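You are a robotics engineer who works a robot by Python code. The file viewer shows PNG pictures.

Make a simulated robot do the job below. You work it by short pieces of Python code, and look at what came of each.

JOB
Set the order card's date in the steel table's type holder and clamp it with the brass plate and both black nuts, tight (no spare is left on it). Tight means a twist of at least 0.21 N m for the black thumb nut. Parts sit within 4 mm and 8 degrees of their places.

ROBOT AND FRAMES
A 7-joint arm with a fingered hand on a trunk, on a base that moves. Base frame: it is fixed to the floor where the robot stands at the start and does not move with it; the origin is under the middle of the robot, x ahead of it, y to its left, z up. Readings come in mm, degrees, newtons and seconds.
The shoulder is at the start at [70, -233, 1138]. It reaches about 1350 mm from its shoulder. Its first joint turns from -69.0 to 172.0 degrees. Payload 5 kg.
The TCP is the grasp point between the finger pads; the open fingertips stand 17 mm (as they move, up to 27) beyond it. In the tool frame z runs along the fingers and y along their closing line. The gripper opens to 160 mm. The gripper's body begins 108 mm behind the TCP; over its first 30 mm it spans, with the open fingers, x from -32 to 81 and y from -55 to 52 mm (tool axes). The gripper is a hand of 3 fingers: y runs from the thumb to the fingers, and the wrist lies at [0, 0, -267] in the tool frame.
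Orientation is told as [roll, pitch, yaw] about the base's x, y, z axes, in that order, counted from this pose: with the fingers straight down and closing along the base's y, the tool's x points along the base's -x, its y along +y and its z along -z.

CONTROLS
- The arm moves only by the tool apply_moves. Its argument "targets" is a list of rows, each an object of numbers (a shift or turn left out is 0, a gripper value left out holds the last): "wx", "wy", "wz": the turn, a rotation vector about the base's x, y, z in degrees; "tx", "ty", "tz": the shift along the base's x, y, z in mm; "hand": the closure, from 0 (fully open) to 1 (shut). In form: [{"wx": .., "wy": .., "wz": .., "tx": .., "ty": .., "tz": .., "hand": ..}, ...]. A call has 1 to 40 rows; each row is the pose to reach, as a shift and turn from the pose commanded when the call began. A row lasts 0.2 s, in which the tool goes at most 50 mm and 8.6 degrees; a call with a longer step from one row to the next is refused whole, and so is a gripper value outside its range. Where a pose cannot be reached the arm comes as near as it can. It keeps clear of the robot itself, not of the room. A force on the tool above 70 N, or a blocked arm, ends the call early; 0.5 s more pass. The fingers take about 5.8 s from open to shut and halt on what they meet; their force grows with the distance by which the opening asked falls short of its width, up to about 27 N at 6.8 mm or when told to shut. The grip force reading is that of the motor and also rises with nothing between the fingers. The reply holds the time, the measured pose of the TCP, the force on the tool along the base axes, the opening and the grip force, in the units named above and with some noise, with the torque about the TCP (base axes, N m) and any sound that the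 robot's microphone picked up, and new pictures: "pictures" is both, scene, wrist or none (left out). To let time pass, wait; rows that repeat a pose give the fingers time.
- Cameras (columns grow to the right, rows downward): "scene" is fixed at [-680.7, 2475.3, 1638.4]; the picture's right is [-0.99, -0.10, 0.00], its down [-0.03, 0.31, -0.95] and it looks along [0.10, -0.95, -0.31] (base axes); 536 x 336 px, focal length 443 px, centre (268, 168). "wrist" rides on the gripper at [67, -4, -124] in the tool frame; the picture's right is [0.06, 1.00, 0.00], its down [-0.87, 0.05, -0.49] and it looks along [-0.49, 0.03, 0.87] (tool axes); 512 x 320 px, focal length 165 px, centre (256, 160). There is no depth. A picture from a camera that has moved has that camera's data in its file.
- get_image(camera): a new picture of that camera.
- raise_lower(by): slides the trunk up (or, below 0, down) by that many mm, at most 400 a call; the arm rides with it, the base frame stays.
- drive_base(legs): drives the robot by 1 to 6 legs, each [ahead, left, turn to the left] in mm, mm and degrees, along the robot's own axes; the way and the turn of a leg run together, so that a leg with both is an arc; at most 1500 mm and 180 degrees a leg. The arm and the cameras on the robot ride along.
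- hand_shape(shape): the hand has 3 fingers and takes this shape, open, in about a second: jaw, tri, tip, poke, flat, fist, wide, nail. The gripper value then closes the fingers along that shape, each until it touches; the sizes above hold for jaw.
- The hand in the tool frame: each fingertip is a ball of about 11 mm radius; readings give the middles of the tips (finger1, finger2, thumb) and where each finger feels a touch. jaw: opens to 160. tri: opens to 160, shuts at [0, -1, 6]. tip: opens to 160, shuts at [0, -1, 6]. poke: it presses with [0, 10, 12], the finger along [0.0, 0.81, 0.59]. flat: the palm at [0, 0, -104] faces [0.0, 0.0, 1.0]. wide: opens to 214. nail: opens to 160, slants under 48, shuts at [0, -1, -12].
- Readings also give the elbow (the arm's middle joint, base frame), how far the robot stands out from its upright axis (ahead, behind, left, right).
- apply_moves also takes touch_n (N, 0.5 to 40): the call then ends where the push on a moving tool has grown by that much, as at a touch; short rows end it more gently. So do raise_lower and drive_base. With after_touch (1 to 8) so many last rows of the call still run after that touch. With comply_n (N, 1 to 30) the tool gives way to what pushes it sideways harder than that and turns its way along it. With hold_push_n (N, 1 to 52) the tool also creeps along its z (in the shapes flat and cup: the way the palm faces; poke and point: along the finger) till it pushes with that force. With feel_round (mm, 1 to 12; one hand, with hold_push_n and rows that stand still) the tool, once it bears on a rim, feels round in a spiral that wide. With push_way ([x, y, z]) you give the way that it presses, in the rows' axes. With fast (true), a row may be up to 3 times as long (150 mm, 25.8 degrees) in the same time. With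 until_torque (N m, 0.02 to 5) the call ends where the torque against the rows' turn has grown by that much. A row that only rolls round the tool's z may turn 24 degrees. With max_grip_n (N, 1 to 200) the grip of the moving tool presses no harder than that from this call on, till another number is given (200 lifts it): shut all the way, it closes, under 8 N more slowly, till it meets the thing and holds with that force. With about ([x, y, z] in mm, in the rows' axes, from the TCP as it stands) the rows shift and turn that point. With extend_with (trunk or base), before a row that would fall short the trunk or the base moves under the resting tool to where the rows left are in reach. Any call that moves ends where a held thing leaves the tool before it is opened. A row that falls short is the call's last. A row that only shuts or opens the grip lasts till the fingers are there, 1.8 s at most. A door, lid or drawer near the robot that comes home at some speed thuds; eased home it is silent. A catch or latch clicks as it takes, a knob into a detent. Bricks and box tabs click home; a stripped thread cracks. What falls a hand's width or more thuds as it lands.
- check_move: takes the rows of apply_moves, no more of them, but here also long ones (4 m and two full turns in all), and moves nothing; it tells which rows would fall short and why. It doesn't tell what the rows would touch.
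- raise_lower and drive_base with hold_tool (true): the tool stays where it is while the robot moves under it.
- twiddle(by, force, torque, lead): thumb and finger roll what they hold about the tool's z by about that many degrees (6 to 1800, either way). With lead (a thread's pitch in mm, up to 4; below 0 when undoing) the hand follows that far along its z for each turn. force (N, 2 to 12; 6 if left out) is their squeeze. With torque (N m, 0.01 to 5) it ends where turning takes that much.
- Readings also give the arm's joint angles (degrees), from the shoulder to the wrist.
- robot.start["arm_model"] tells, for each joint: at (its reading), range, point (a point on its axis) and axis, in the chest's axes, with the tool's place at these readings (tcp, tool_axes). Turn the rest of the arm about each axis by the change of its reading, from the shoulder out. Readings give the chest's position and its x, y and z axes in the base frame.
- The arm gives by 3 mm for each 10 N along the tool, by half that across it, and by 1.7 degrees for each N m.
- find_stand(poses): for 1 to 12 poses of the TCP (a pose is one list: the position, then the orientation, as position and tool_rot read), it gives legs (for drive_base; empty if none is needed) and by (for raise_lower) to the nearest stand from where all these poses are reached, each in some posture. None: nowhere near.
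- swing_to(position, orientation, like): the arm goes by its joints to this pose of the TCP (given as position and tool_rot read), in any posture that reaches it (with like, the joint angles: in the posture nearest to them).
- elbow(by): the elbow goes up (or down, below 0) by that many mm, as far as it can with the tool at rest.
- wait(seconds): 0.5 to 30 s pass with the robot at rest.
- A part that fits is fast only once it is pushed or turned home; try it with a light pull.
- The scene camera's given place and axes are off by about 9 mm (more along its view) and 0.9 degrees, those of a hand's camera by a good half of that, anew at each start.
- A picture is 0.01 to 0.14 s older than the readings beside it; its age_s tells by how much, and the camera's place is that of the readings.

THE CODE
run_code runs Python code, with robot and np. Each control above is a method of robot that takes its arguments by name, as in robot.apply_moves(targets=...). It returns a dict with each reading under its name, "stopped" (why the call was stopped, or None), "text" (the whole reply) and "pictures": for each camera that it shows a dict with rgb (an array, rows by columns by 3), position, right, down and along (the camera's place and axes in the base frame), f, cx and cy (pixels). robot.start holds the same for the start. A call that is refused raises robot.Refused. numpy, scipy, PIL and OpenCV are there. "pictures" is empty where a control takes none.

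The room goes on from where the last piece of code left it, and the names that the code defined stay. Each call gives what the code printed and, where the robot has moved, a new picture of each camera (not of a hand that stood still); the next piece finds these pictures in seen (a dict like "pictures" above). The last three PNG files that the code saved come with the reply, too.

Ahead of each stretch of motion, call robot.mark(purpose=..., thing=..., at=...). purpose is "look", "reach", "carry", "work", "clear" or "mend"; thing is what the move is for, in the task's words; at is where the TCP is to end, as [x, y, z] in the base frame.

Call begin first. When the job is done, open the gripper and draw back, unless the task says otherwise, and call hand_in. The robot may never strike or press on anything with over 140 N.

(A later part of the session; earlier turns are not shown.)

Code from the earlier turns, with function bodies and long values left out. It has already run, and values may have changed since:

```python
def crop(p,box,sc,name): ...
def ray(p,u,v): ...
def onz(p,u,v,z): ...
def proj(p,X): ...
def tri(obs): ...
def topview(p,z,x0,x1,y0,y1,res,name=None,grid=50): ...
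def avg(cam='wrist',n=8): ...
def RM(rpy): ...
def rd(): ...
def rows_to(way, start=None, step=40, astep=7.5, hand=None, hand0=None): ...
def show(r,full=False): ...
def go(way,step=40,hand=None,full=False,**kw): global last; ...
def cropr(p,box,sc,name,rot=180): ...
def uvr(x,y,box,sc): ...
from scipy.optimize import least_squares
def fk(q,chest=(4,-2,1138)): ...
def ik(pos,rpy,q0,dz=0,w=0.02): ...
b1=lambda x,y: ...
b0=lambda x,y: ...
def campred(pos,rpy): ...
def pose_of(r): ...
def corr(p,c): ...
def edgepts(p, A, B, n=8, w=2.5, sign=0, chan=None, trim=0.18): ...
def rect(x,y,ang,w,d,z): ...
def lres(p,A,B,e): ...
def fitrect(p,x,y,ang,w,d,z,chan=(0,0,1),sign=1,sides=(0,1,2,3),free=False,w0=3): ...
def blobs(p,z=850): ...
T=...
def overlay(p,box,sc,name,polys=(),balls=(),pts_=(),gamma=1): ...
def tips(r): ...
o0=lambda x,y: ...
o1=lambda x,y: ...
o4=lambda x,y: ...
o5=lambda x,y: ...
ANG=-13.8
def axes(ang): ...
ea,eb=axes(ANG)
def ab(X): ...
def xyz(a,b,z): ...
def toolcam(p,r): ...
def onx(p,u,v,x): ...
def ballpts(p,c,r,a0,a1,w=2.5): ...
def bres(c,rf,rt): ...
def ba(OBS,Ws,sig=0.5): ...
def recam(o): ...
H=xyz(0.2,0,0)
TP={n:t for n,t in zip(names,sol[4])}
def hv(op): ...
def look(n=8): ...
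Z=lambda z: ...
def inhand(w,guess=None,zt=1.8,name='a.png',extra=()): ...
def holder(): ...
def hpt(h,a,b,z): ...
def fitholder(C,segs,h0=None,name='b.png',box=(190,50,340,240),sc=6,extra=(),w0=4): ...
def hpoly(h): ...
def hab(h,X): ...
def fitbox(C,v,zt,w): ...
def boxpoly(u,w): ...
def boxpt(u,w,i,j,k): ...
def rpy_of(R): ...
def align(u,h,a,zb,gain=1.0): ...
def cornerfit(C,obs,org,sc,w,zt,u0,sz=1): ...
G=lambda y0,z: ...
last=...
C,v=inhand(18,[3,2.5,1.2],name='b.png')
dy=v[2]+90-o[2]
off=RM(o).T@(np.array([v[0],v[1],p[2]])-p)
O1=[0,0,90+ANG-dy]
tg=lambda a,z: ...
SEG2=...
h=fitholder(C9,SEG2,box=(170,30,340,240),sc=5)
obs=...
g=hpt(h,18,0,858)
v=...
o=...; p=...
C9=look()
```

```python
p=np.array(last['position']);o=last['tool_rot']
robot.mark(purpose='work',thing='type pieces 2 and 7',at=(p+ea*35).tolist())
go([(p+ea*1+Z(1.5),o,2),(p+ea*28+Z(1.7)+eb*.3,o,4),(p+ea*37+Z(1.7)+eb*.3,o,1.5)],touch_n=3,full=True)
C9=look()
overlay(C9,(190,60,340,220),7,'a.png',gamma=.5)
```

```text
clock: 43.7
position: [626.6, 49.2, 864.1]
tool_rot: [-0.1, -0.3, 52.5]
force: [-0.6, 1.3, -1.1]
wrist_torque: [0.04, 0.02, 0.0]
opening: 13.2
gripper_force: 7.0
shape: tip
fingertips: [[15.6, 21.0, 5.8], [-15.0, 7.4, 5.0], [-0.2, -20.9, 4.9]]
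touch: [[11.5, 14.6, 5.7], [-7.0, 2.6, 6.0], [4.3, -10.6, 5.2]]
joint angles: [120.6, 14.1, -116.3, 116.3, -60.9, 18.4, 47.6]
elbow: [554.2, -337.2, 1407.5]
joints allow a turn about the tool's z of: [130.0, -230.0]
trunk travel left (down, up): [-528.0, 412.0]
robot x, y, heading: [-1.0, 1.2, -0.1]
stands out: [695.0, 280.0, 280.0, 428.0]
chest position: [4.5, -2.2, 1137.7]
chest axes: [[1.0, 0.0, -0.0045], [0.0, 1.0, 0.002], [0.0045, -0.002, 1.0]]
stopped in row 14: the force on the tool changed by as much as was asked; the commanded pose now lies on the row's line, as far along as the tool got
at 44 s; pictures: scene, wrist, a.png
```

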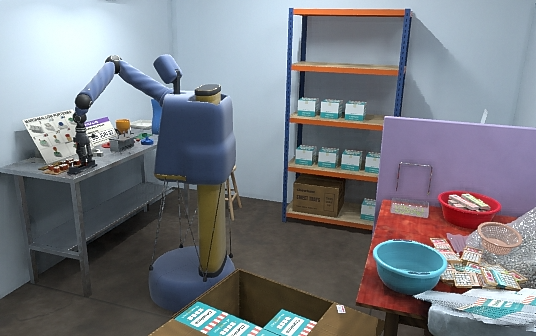

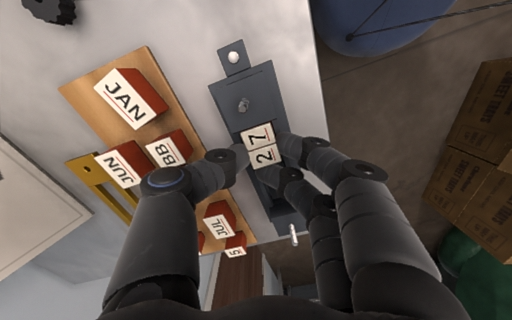

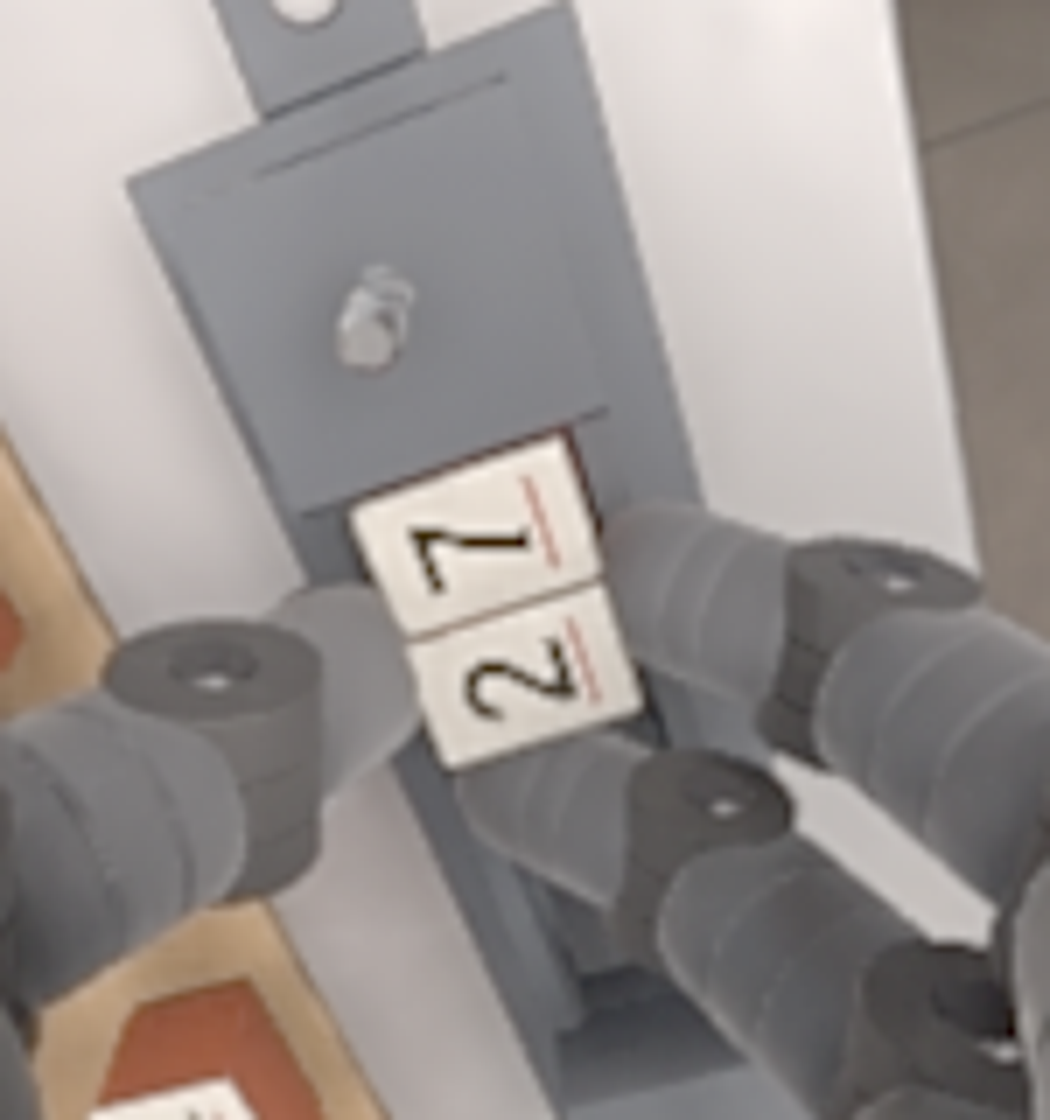

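```python
robot.mark(purpose='clear',thing='type piece 2',at=(np.array(last['position'])+Z(35)).tolist())
d=-ea*.5-Z(.8)
last=robot.apply_moves(targets=[dict(tx=d[0],ty=d[1],tz=d[2],hand=hv(30))]*2);show(last)
CH=look()
overlay(CH,(190,60,340,220),7,'b.png',gamma=.5)
p=np.array(last['position']);o=last['tool_rot']
t=TP['BB'];O2=[0,0,t[2]+90+20]
def gBB(x,y,z): return np.array([x,y,z])-ea*4.4+eb*25.7-RM(O2)@[0,-31.3,0]
robot.mark(purpose='reach',thing='type piece BB',at=gBB(t[0],t[1],855).tolist())
rows=rows_to([(p+Z(16),o,8),(p+Z(40),[0,0,58],12),(gBB(t[0],t[1],903),O2,25),(gBB(t[0],t[1],884),O2,9)],(p,o))
for r_ in rows[3:]: r_['hand']=hv(38)
last=robot.apply_moves(targets=rows);show(last)
C=look();V={}
for n in('BB','JAN','JUN'):
    V[n],E,e=fitrect(C,*TP[n][:3],T[n][3],26,853,free=False,w0=3);print(n,V[n],e,V[n][:2]-TP[n][:2])
overlay(C,(170,60,370,220),6,'a.png',polys=[rect(*v,853) for v in V.values()],gamma=.7)
```

```text
{'stopped': None, 'clock': 45.0, 'position': [627.3, 48.4, 864.0], 'tool_rot': [-0.1, -0.3, 52.5], 'force': [-0.3, 0.7, 0.3], 'wrist_torque': [-0.01, 0.0, -0.01], 'opening': 31.1, 'gripper_force': 0.0, 'fingertips': [[15.5, 25.9, 6.5], [-15.1, 26.0, 6.0], [-0.9, -26.7, 5.3]], 'joint angles': [120.6, 14.2, -116.3, 116.2, -60.9, 18.4, 47.5]}
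{'stopped': None, 'clock': 48.1, 'position': [694.8, -6.4, 882.3], 'tool_rot': [0.0, 0.0, 96.1], 'force': [-0.4, 0.8, -0.1], 'wrist_torque': [-0.01, -0.01, -0.02], 'opening': 38.2, 'gripper_force': 0.0, 'fingertips': [[15.1, 30.3, 6.1], [-15.1, 29.7, 6.9], [0.0, -31.1, 5.0]], 'joint angles': [124.6, 16.6, -123.6, 110.6, -57.7, 23.1, -5.3]}
BB [701.14  -0.67 -13.25  28.01  26.  ] 0.12844760447472625 [0.77 0.03]
JAN [690.77 -50.82  -3.    39.99  26.01] 0.11144547828843274 [ 0.25 -0.08]
JUN [753.55 -13.8  -13.73  40.    26.01] 0.3594228091081556 [ 0.89 -0.21]
at 48 s; pictures: scene, wrist, b.png, a.png
```

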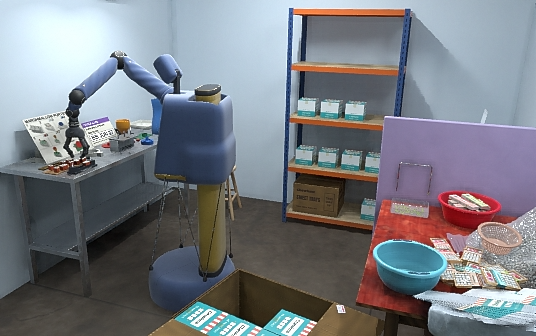

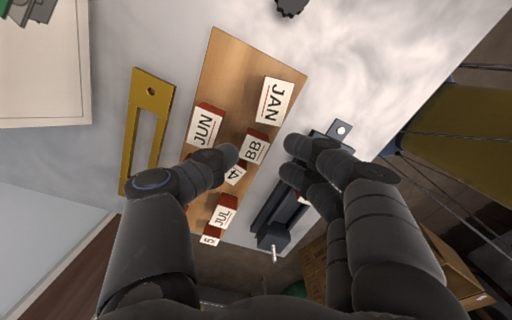

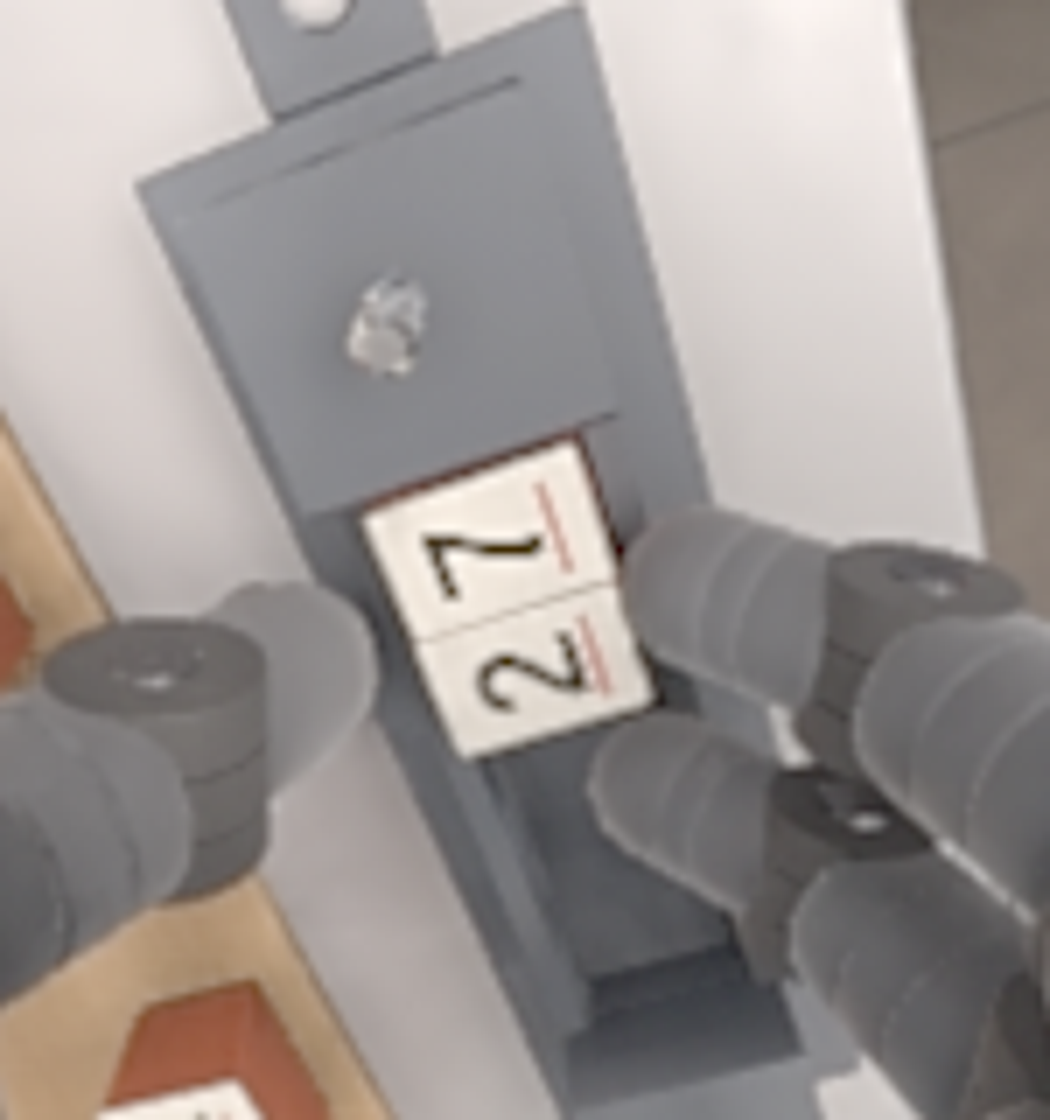

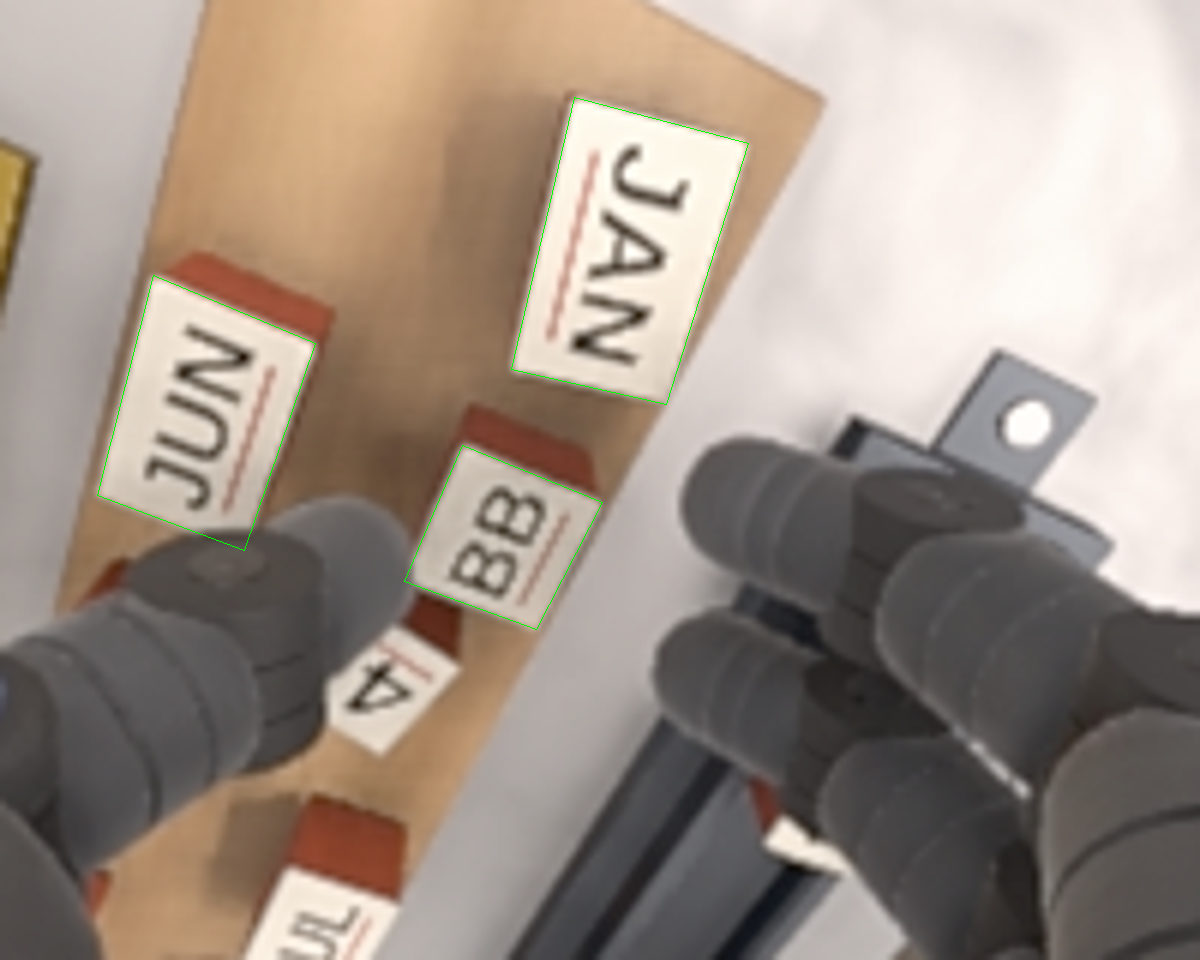

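```python
CP1=C
v=V['BB'];robot.mark(purpose='reach',thing='type piece BB',at=gBB(v[0],v[1],855).tolist())
go([(gBB(v[0],v[1],866),O2,6),(gBB(v[0],v[1],855),O2,3)],touch_n=4,full=True)
if last['position'][2]<857:
    last=robot.apply_moves(targets=[dict(hand=1)]*2,max_grip_n=8);show(last,True)
C,v=inhand(28,[-1,2,1.5])
```

```text
clock: 49.9
position: [697.3, -5.9, 855.4]
tool_rot: [0.0, 0.0, 96.1]
force: [0.0, 0.3, -0.3]
wrist_torque: [0.0, 0.0, -0.01]
opening: 38.2
gripper_force: 0.1
shape: tip
fingertips: [[15.1, 30.3, 6.1], [-15.1, 29.7, 6.9], [0.0, -31.1, 5.0]]
joint angles: [122.5, 16.3, -124.2, 110.4, -57.1, 20.9, -5.2]
elbow: [540.3, -362.3, 1415.1]
joints allow a turn about the tool's z of: [180.0, -170.0]
trunk travel left (down, up): [-528.0, 412.0]
robot x, y, heading: [-1.0, 1.2, -0.1]
stands out: [779.0, 280.0, 280.0, 452.0]
chest position: [5.7, -1.8, 1138.7]
chest axes: [[1.0, 0.0, -0.0047], [0.0, 1.0, 0.0024], [0.0047, -0.0024, 1.0]]
clock: 52.4
position: [697.2, -6.0, 855.6]
tool_rot: [0.0, -0.1, 96.1]
force: [-0.3, 1.4, -0.1]
mean force: [0.14, 0.14, 0.07]
wrist_torque: [0.01, -0.02, 0.02]
opening: 16.3
gripper_force: 6.2
shape: tip
fingertips: [[14.8, 7.6, 5.5], [-15.6, 21.0, 7.1], [-0.3, -20.2, 3.5]]
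touch: [[8.6, 4.4, 4.8], [-12.8, 11.8, 6.7], [-3.5, -12.1, 4.4]]
joint angles: [122.5, 16.3, -124.2, 110.4, -57.1, 20.9, -5.2]
elbow: [542.4, -362.6, 1416.3]
joints allow a turn about the tool's z of: [180.0, -170.0]
trunk travel left (down, up): [-528.0, 412.0]
robot x, y, heading: [-1.0, 1.2, -0.1]
stands out: [773.0, 280.0, 280.0, 452.0]
chest position: [5.6, -1.8, 1138.7]
chest axes: [[1.0, 0.0, -0.0046], [0.0, 1.0, 0.0024], [0.0046, -0.0024, 1.0]]
top fit [694.32  -2.   -11.51  27.85  25.65] 0.39 ab [ 58.47  82.89 854.1 ] tool [-4.28  2.44  1.51] dyaw -17.611192953519065
at 52 s; pictures: scene, wrist, a.png
```

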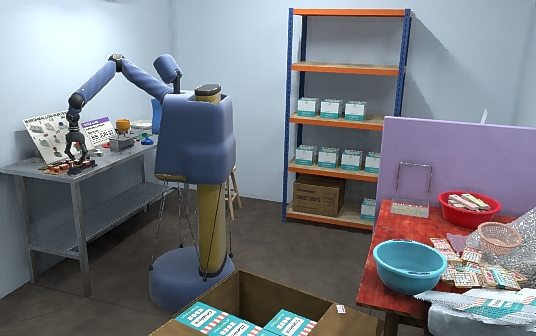

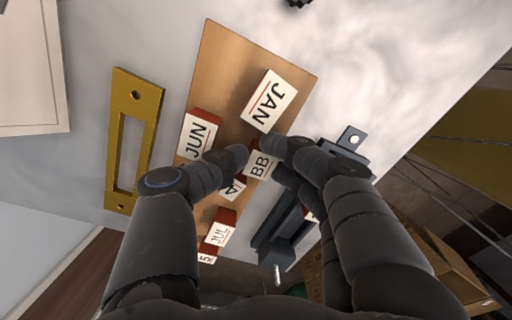

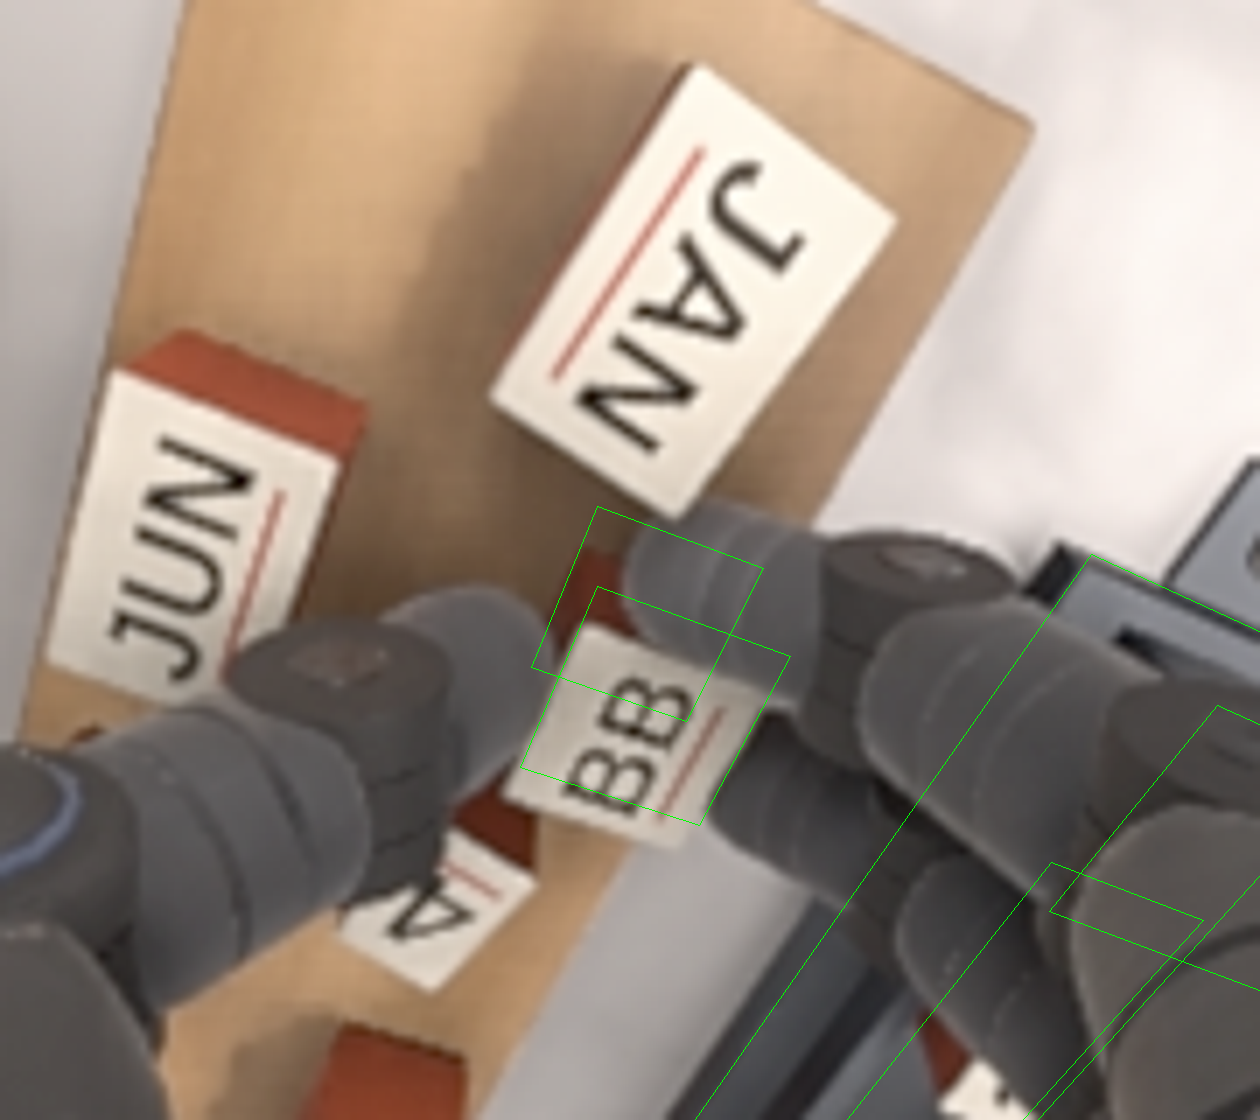

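```python
cs=[onz(C,170+x/7,60+y/7,853) for x,y in((695,62),(900,218),(675,520),(488,395))];m=np.mean(cs,0);d=cs[0]-cs[3]+cs[1]-cs[2]
a=np.degrees(np.arctan2(d[1],d[0]))+90
print(fitrect(C,m[0],m[1],a,40,26,853,free=True)[::2],TP['JAN'])
CP2=C
C,v=inhand(28,[-8.5,1,1.8])
```

```text
(array([700.23, -51.39, -23.9 ,  40.01,  26.23]), np.float64(0.04355421249191333)) [690.52 -50.74  -2.46  39.16]
top fit [695.52   3.56 -12.78  27.62  25.64] 0.22 ab [ 52.78  82.74 853.81] tool [-9.68  0.65  1.8 ] dyaw -18.87800731222815
at 52 s; pictures: a.png
```

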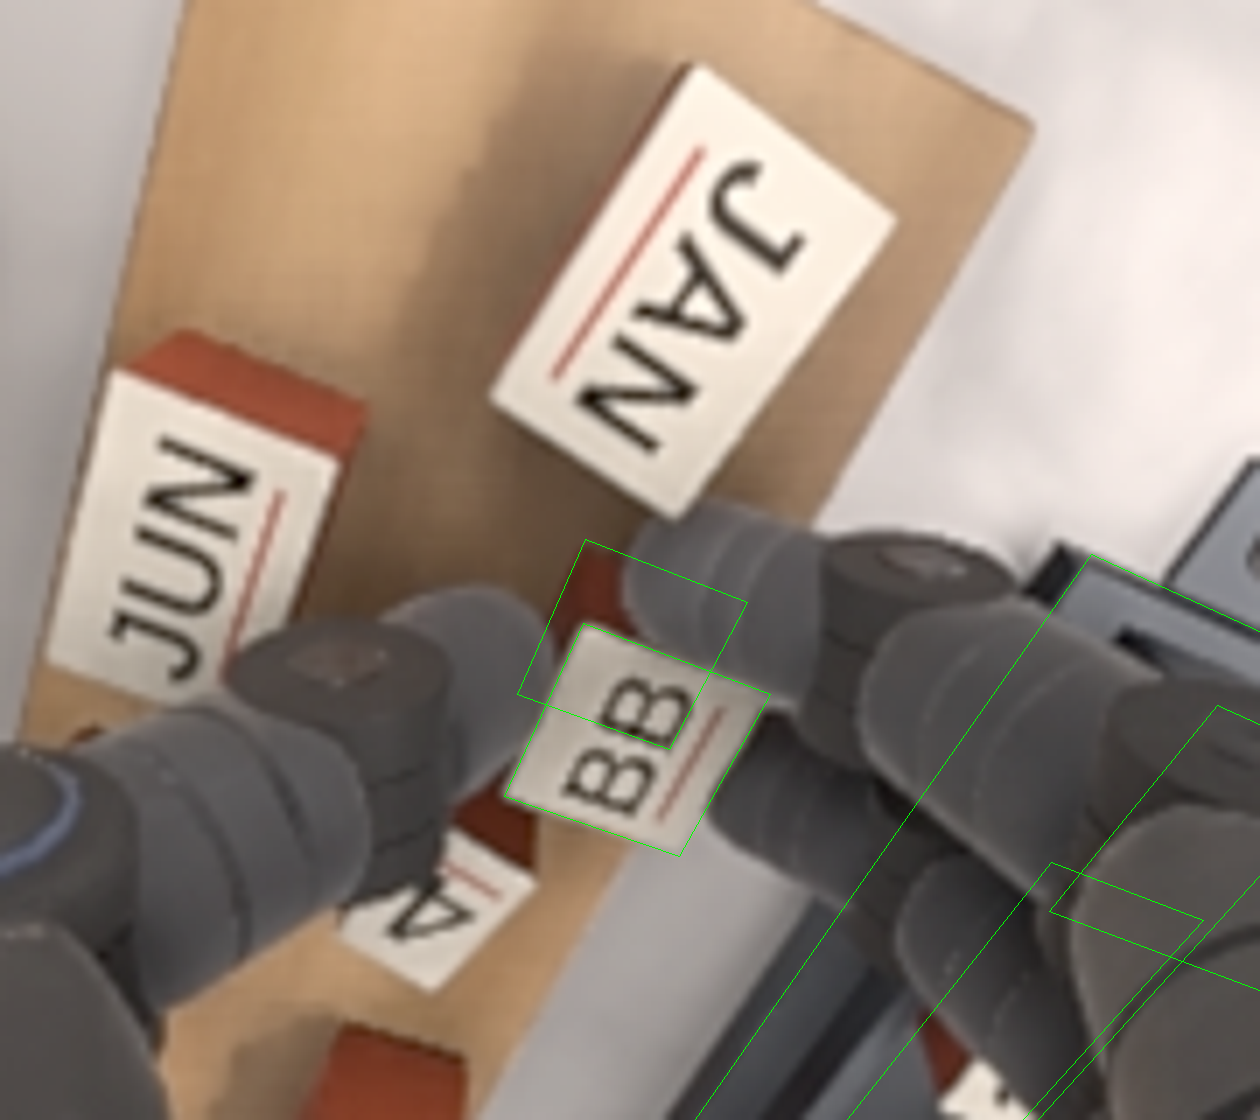

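```python
p=np.array(last['position']);o=last['tool_rot'];dy=v[2]+90-o[2];off=RM(o).T@(np.array([v[0],v[1],p[2]])-p)
O1=[0,0,90+ANG-dy];tg=lambda a,z:xyz(a,1,z)-RM(O1)@off
robot.mark(purpose='carry',thing='type piece BB',at=tg(-40,863).tolist())
d=-ea*2.5-eb*3
go([(p+d+Z(1.5),o,7),(p+d+Z(16),o,8),(p+d+Z(48),o,16),(tg(-25,908)+eb*12,O1,30),(tg(-36,884),O1,9)],full=True)
C9=look()
SEG3=[((95,-28,830),(95,-13,830)),((90,30,830),(20,30,830)),((-90,-17,858),(-90,17,858)),((90,-19.5,858),(57,-19.5,858))]
h=fitholder(C9,SEG3,box=(190,0,370,240),sc=5)
overlay(C9,(215,115,305,215),12,'a.png',gamma=.5)
```

```text
clock: 55.5
position: [636.7, 102.3, 885.6]
tool_rot: [-0.1, 0.1, 95.1]
force: [-0.5, 0.8, -0.3]
wrist_torque: [0.0, -0.02, 0.03]
opening: 13.1
gripper_force: 8.0
shape: tip
fingertips: [[15.1, 7.4, 5.7], [-15.3, 19.9, 6.5], [-0.3, -20.3, 4.1]]
touch: [[6.5, 3.6, 6.0], [-11.8, 13.0, 6.2], [-3.5, -11.0, 4.5]]
joint angles: [123.8, 8.3, -117.3, 111.5, -57.9, 23.2, 6.6]
elbow: [543.7, -278.3, 1435.1]
joints allow a turn about the tool's z of: [170.0, -190.0]
trunk travel left (down, up): [-528.0, 412.0]
robot x, y, heading: [-1.0, 1.2, -0.1]
stands out: [713.0, 280.0, 280.0, 373.0]
chest position: [6.2, -1.3, 1137.0]
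chest axes: [[1.0, 0.0, -0.0045], [0.0, 1.0, 0.0016], [0.0045, -0.0016, 1.0]]
holder [627.63  72.83 -13.53   5.14] rms 0.41 shift ab [1.7  0.28]
at 55 s; pictures: scene, wrist, b.png, a.png
```

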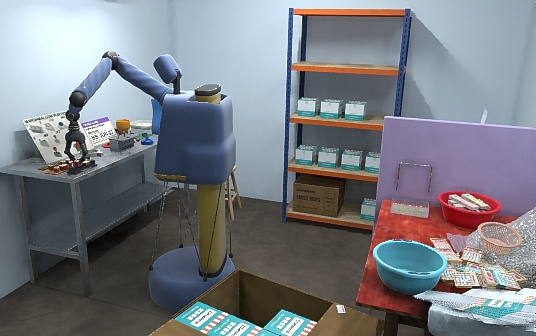

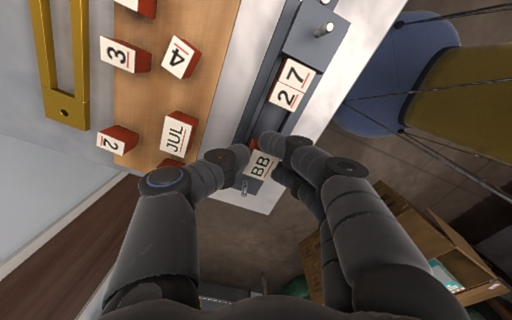

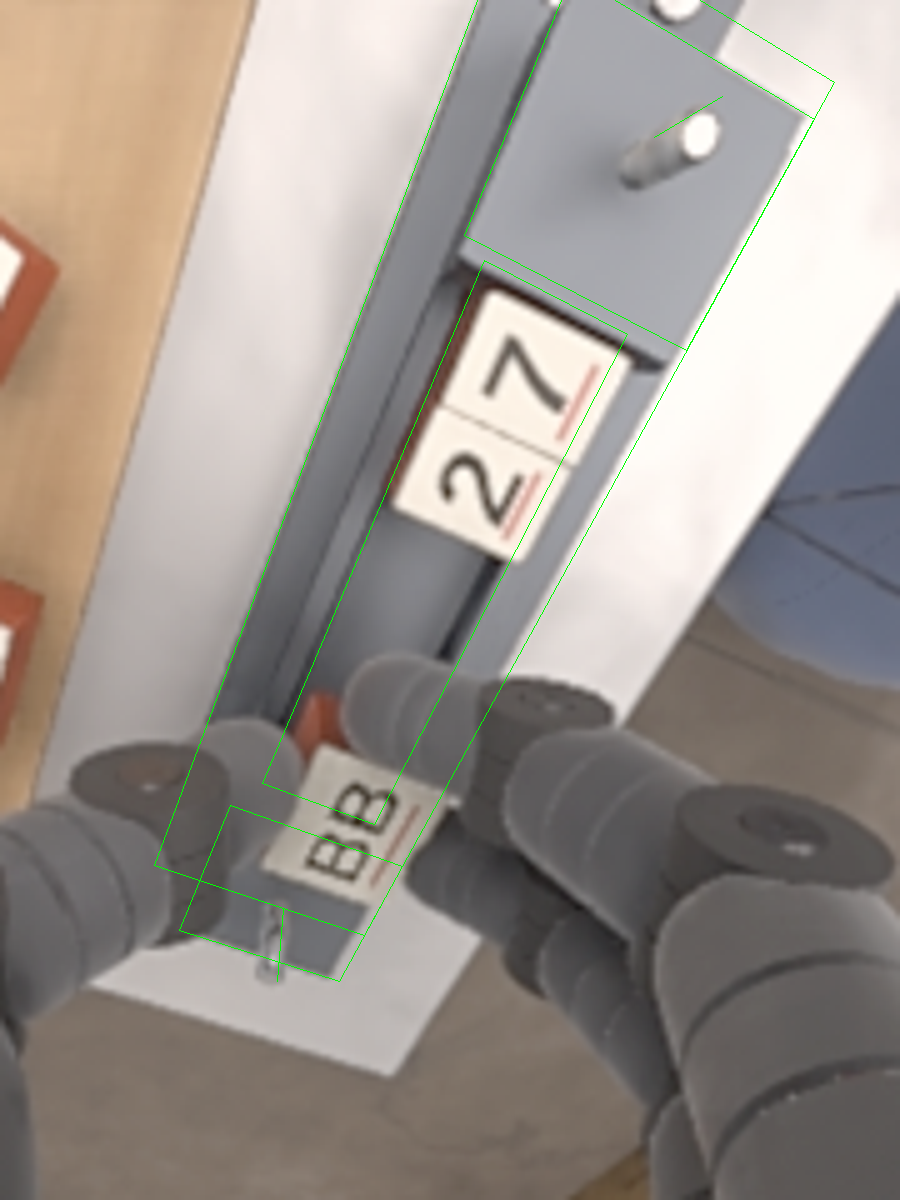

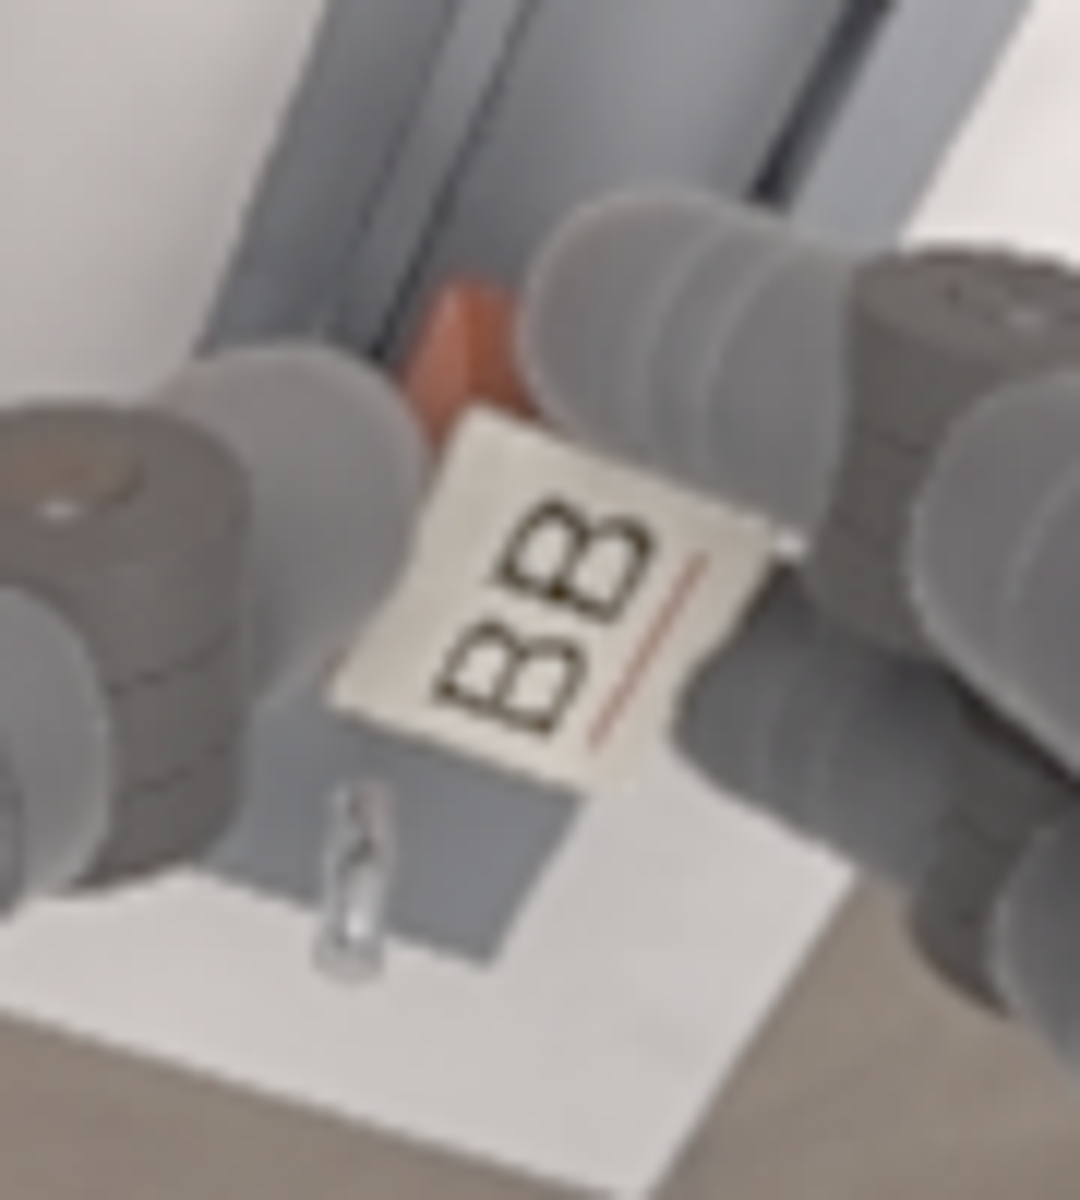

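```python
def hfit(C,obs):
    r=least_squares(lambda u:np.r_[np.concatenate([proj(C,hpt(u,*k))-uv for k,uv in obs]),(u[2]+13.9)*1],[H[0],H[1],ANG,1],loss='soft_l1',f_scale=.5)
    print('holder',r.x,r.fun.round(1));return r.x
B=lambda x,y:(190+x/5,y/5);A=lambda x,y:(215+x/12,115+y/12)
h=hfit(C9,[((75,0,881),B(700,133)),((75,0,858),B(637,172)),((-75,0,881),A(350,957)),((-75,0,858),A(362,797)),((54.7,19.5,858),B(460,252)),((54.7,-19.5,858),B(670,361)),((90,-19.5,858),B(808,119)),((-90,-19.5,858),A(492,968))])
obs=[((1,1,0),(471,403)),((1,-1,0),(785,522)),((-1,-1,0),(625,805)),((-1,1,0),(327,702)),((1,1,1),(452,270))]
p=np.array(last['position'])
u=cornerfit(C9,obs,(215,115),12,28,p[2]-2,np.r_[p,0,0,-14])
for a_ in (26,44):
  g=hpt(h,a_,0,858)
  for z in (858,860):
    v,E,e=fitrect(C9,g[0],g[1],-14,18,26,z,free=True,w0=3);print(z,v,round(e,2),hab(h,[v[0],v[1],z]))
for x,y in [(525,20),(385,345),(890,10),(790,200)]: print(hab(h,onz(C9,*A(x,y),844+h[3])))
```

```text
holder [628.32  75.57 -14.06   1.42] [-0.5  0.3  0.3 -1.1 -0.  -0.   0.2 -0.   0.1  0.5 -0.1  0.7  0.1 -1.  -0.2 -0.2 -0.2]
[635.4  110.   884.36   3.29   2.04 -15.08] 0.42 top [-35.11  -1.49 882.94] bottom [-36.01   0.02 857.  ]
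858 [621.99  51.35 -13.96  17.66  26.56] 0.07 [ 25.03  -0.25 856.58]
860 [622.38  51.1  -13.98  17.44  26.22] 0.08 [ 25.18   0.18 858.58]
858 [617.09  33.13 -13.43  17.81  26.46] 0.04 [ 43.9   -0.58 856.58]
860 [617.55  33.11 -13.43  17.59  26.12] 0.04 [ 43.81  -0.14 858.58]
[ -3.17  14.11 844.  ]
[-35.92  14.01 844.  ]
[  9.78 -14.11 844.  ]
[ -8.63 -14.07 844.  ]
at 55 s; pictures: none, as the robot has not moved
```

```python
pos,o=align(u,h,-35.5,848,.7);pos=pos-eb*.2;print(pos,o)
go([(pos,o,4),(pos-Z(11.5),o,2)],touch_n=3,full=True)
if not last['stopped']:
    p=np.array(last['position']);o=last['tool_rot']
    robot.mark(purpose='work',thing='type piece BB',at=(p-ea*4).tolist())
    go([(p-ea*7,o,1)],touch_n=2.5,full=True)
C9=look()
overlay(C9,(190,10,370,230),5,'a.png',gamma=.5)
```

```text
[637.7  102.24 876.7 ] [ 2.55  0.65 95.88]
clock: 57.6
position: [637.7, 100.3, 865.9]
tool_rot: [2.8, 0.8, 96.0]
force: [-1.1, -0.2, 0.4]
wrist_torque: [0.03, 0.01, 0.03]
opening: 14.4
gripper_force: 8.0
shape: tip
fingertips: [[15.1, 7.1, 5.7], [-15.3, 19.9, 6.5], [-0.3, -20.3, 4.1]]
touch: [[5.3, 3.8, 6.2], [-11.7, 13.3, 6.6], [-4.2, -11.0, 5.5]]
joint angles: [121.9, 7.3, -118.3, 109.3, -58.2, 25.0, 4.3]
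elbow: [556.7, -270.9, 1422.2]
joints allow a turn about the tool's z of: [170.0, -190.0]
trunk travel left (down, up): [-528.0, 412.0]
robot x, y, heading: [-1.0, 1.2, -0.1]
stands out: [717.0, 280.0, 280.0, 363.0]
chest position: [6.3, -1.4, 1137.0]
chest axes: [[1.0, 0.0, -0.0046], [0.0, 1.0, 0.0016], [0.0046, -0.0016, 1.0]]
clock: 60.1
position: [638.3, 106.0, 864.8]
tool_rot: [2.8, 0.8, 96.0]
force: [0.2, -1.9, -0.6]
wrist_torque: [0.01, 0.0, 0.0]
opening: 14.5
gripper_force: 8.2
shape: tip
fingertips: [[15.1, 7.1, 5.7], [-15.5, 21.7, 5.8], [-0.3, -20.3, 4.1]]
touch: [[6.4, 4.1, 6.5], [-11.9, 12.7, 6.1], [-3.4, -10.9, 5.1]]
joint angles: [121.7, 6.8, -118.2, 108.9, -58.3, 25.0, 4.3]
elbow: [556.9, -268.4, 1418.4]
joints allow a turn about the tool's z of: [170.0, -190.0]
trunk travel left (down, up): [-528.0, 412.0]
robot x, y, heading: [-1.0, 1.2, -0.1]
stands out: [718.0, 280.0, 280.0, 358.0]
chest position: [6.3, -1.5, 1137.0]
chest axes: [[1.0, 0.0, -0.0046], [0.0, 1.0, 0.0018], [0.0046, -0.0018, 1.0]]
stopped in row 8: the force on the tool changed by as much as was asked; the commanded pose now lies on the row's line, as far along as the tool got
at 60 s; pictures: scene, wrist, a.png
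```

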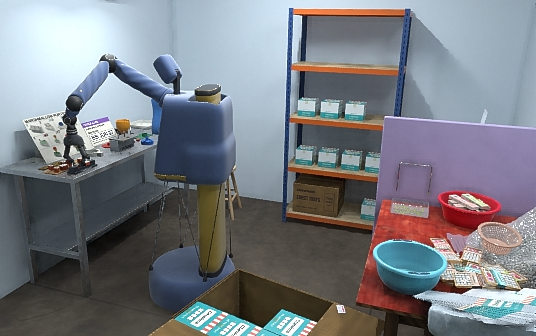

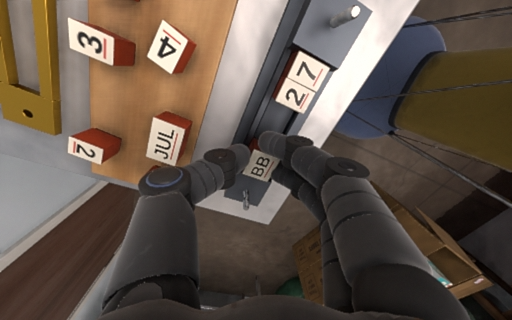

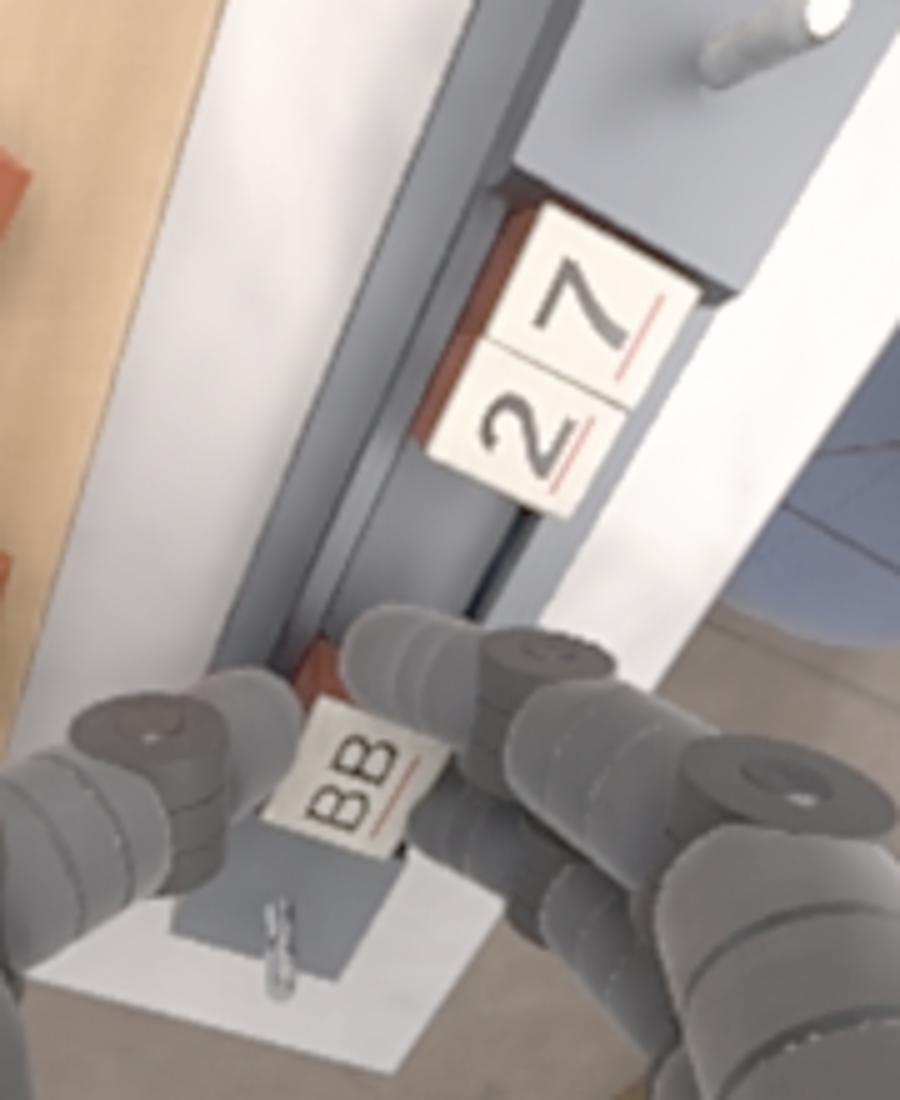

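```python
robot.mark(purpose='clear',thing='type piece BB',at=(np.array(last['position'])+Z(35)).tolist())
last=robot.apply_moves(targets=[dict(tz=-2),dict(tz=-2.3,hand=hv(32))]);show(last)
CH=look()
overlay(CH,(190,10,370,230),5,'b.png',gamma=.5)
p=np.array(last['position']);o=last['tool_rot']
t=TP['JUN'];O2=[0,0,t[2]+90];cj=np.array([t[0],t[1],0])
robot.mark(purpose='reach',thing='type piece JUN',at=(cj+Z(855)).tolist())
go([(p+Z(16),o,8),(p+Z(44),[1,0,92],14),(cj+Z(902),O2,35),(cj+Z(883),O2,9)])
C=look();V={}
for n in('JUN',):
    V[n],E,e=fitrect(C,*TP[n][:3],T[n][3],26,853,free=True,w0=4);print(n,V[n],e,V[n][:2]-TP[n][:2])
overlay(C,(150,60,370,240),5,'a.png',polys=[rect(*v,853) for v in V.values()],gamma=.7)
```

```text
{'stopped': None, 'clock': 61.4, 'position': [639.0, 105.8, 863.7], 'tool_rot': [2.8, 0.8, 96.0], 'force': [0.4, 0.9, -0.5], 'wrist_torque': [-0.01, 0.01, 0.04], 'opening': 32.6, 'gripper_force': 0.1, 'fingertips': [[14.4, 26.5, 6.7], [-15.2, 27.6, 6.0], [0.3, -28.2, 4.8]], 'joint angles': [121.6, 6.8, -118.2, 108.9, -58.2, 24.9, 4.4]}
{'stopped': None, 'clock': 64.3, 'position': [749.8, -13.8, 881.3], 'tool_rot': [0.0, 0.0, 76.4], 'force': [-0.2, 0.5, 0.2], 'wrist_torque': [0.0, 0.02, 0.0], 'opening': 32.3, 'gripper_force': 0.1, 'fingertips': [[15.3, 26.3, 7.0], [-15.2, 27.6, 6.0], [0.3, -28.2, 4.8]], 'joint angles': [121.9, 16.3, -123.2, 102.9, -60.8, 24.4, 7.6]}
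JUN [753.47 -12.6  -13.55  40.16  26.13] 0.13155648798176459 [0.81 0.98]
at 64 s; pictures: scene, wrist, b.png, a.png
```

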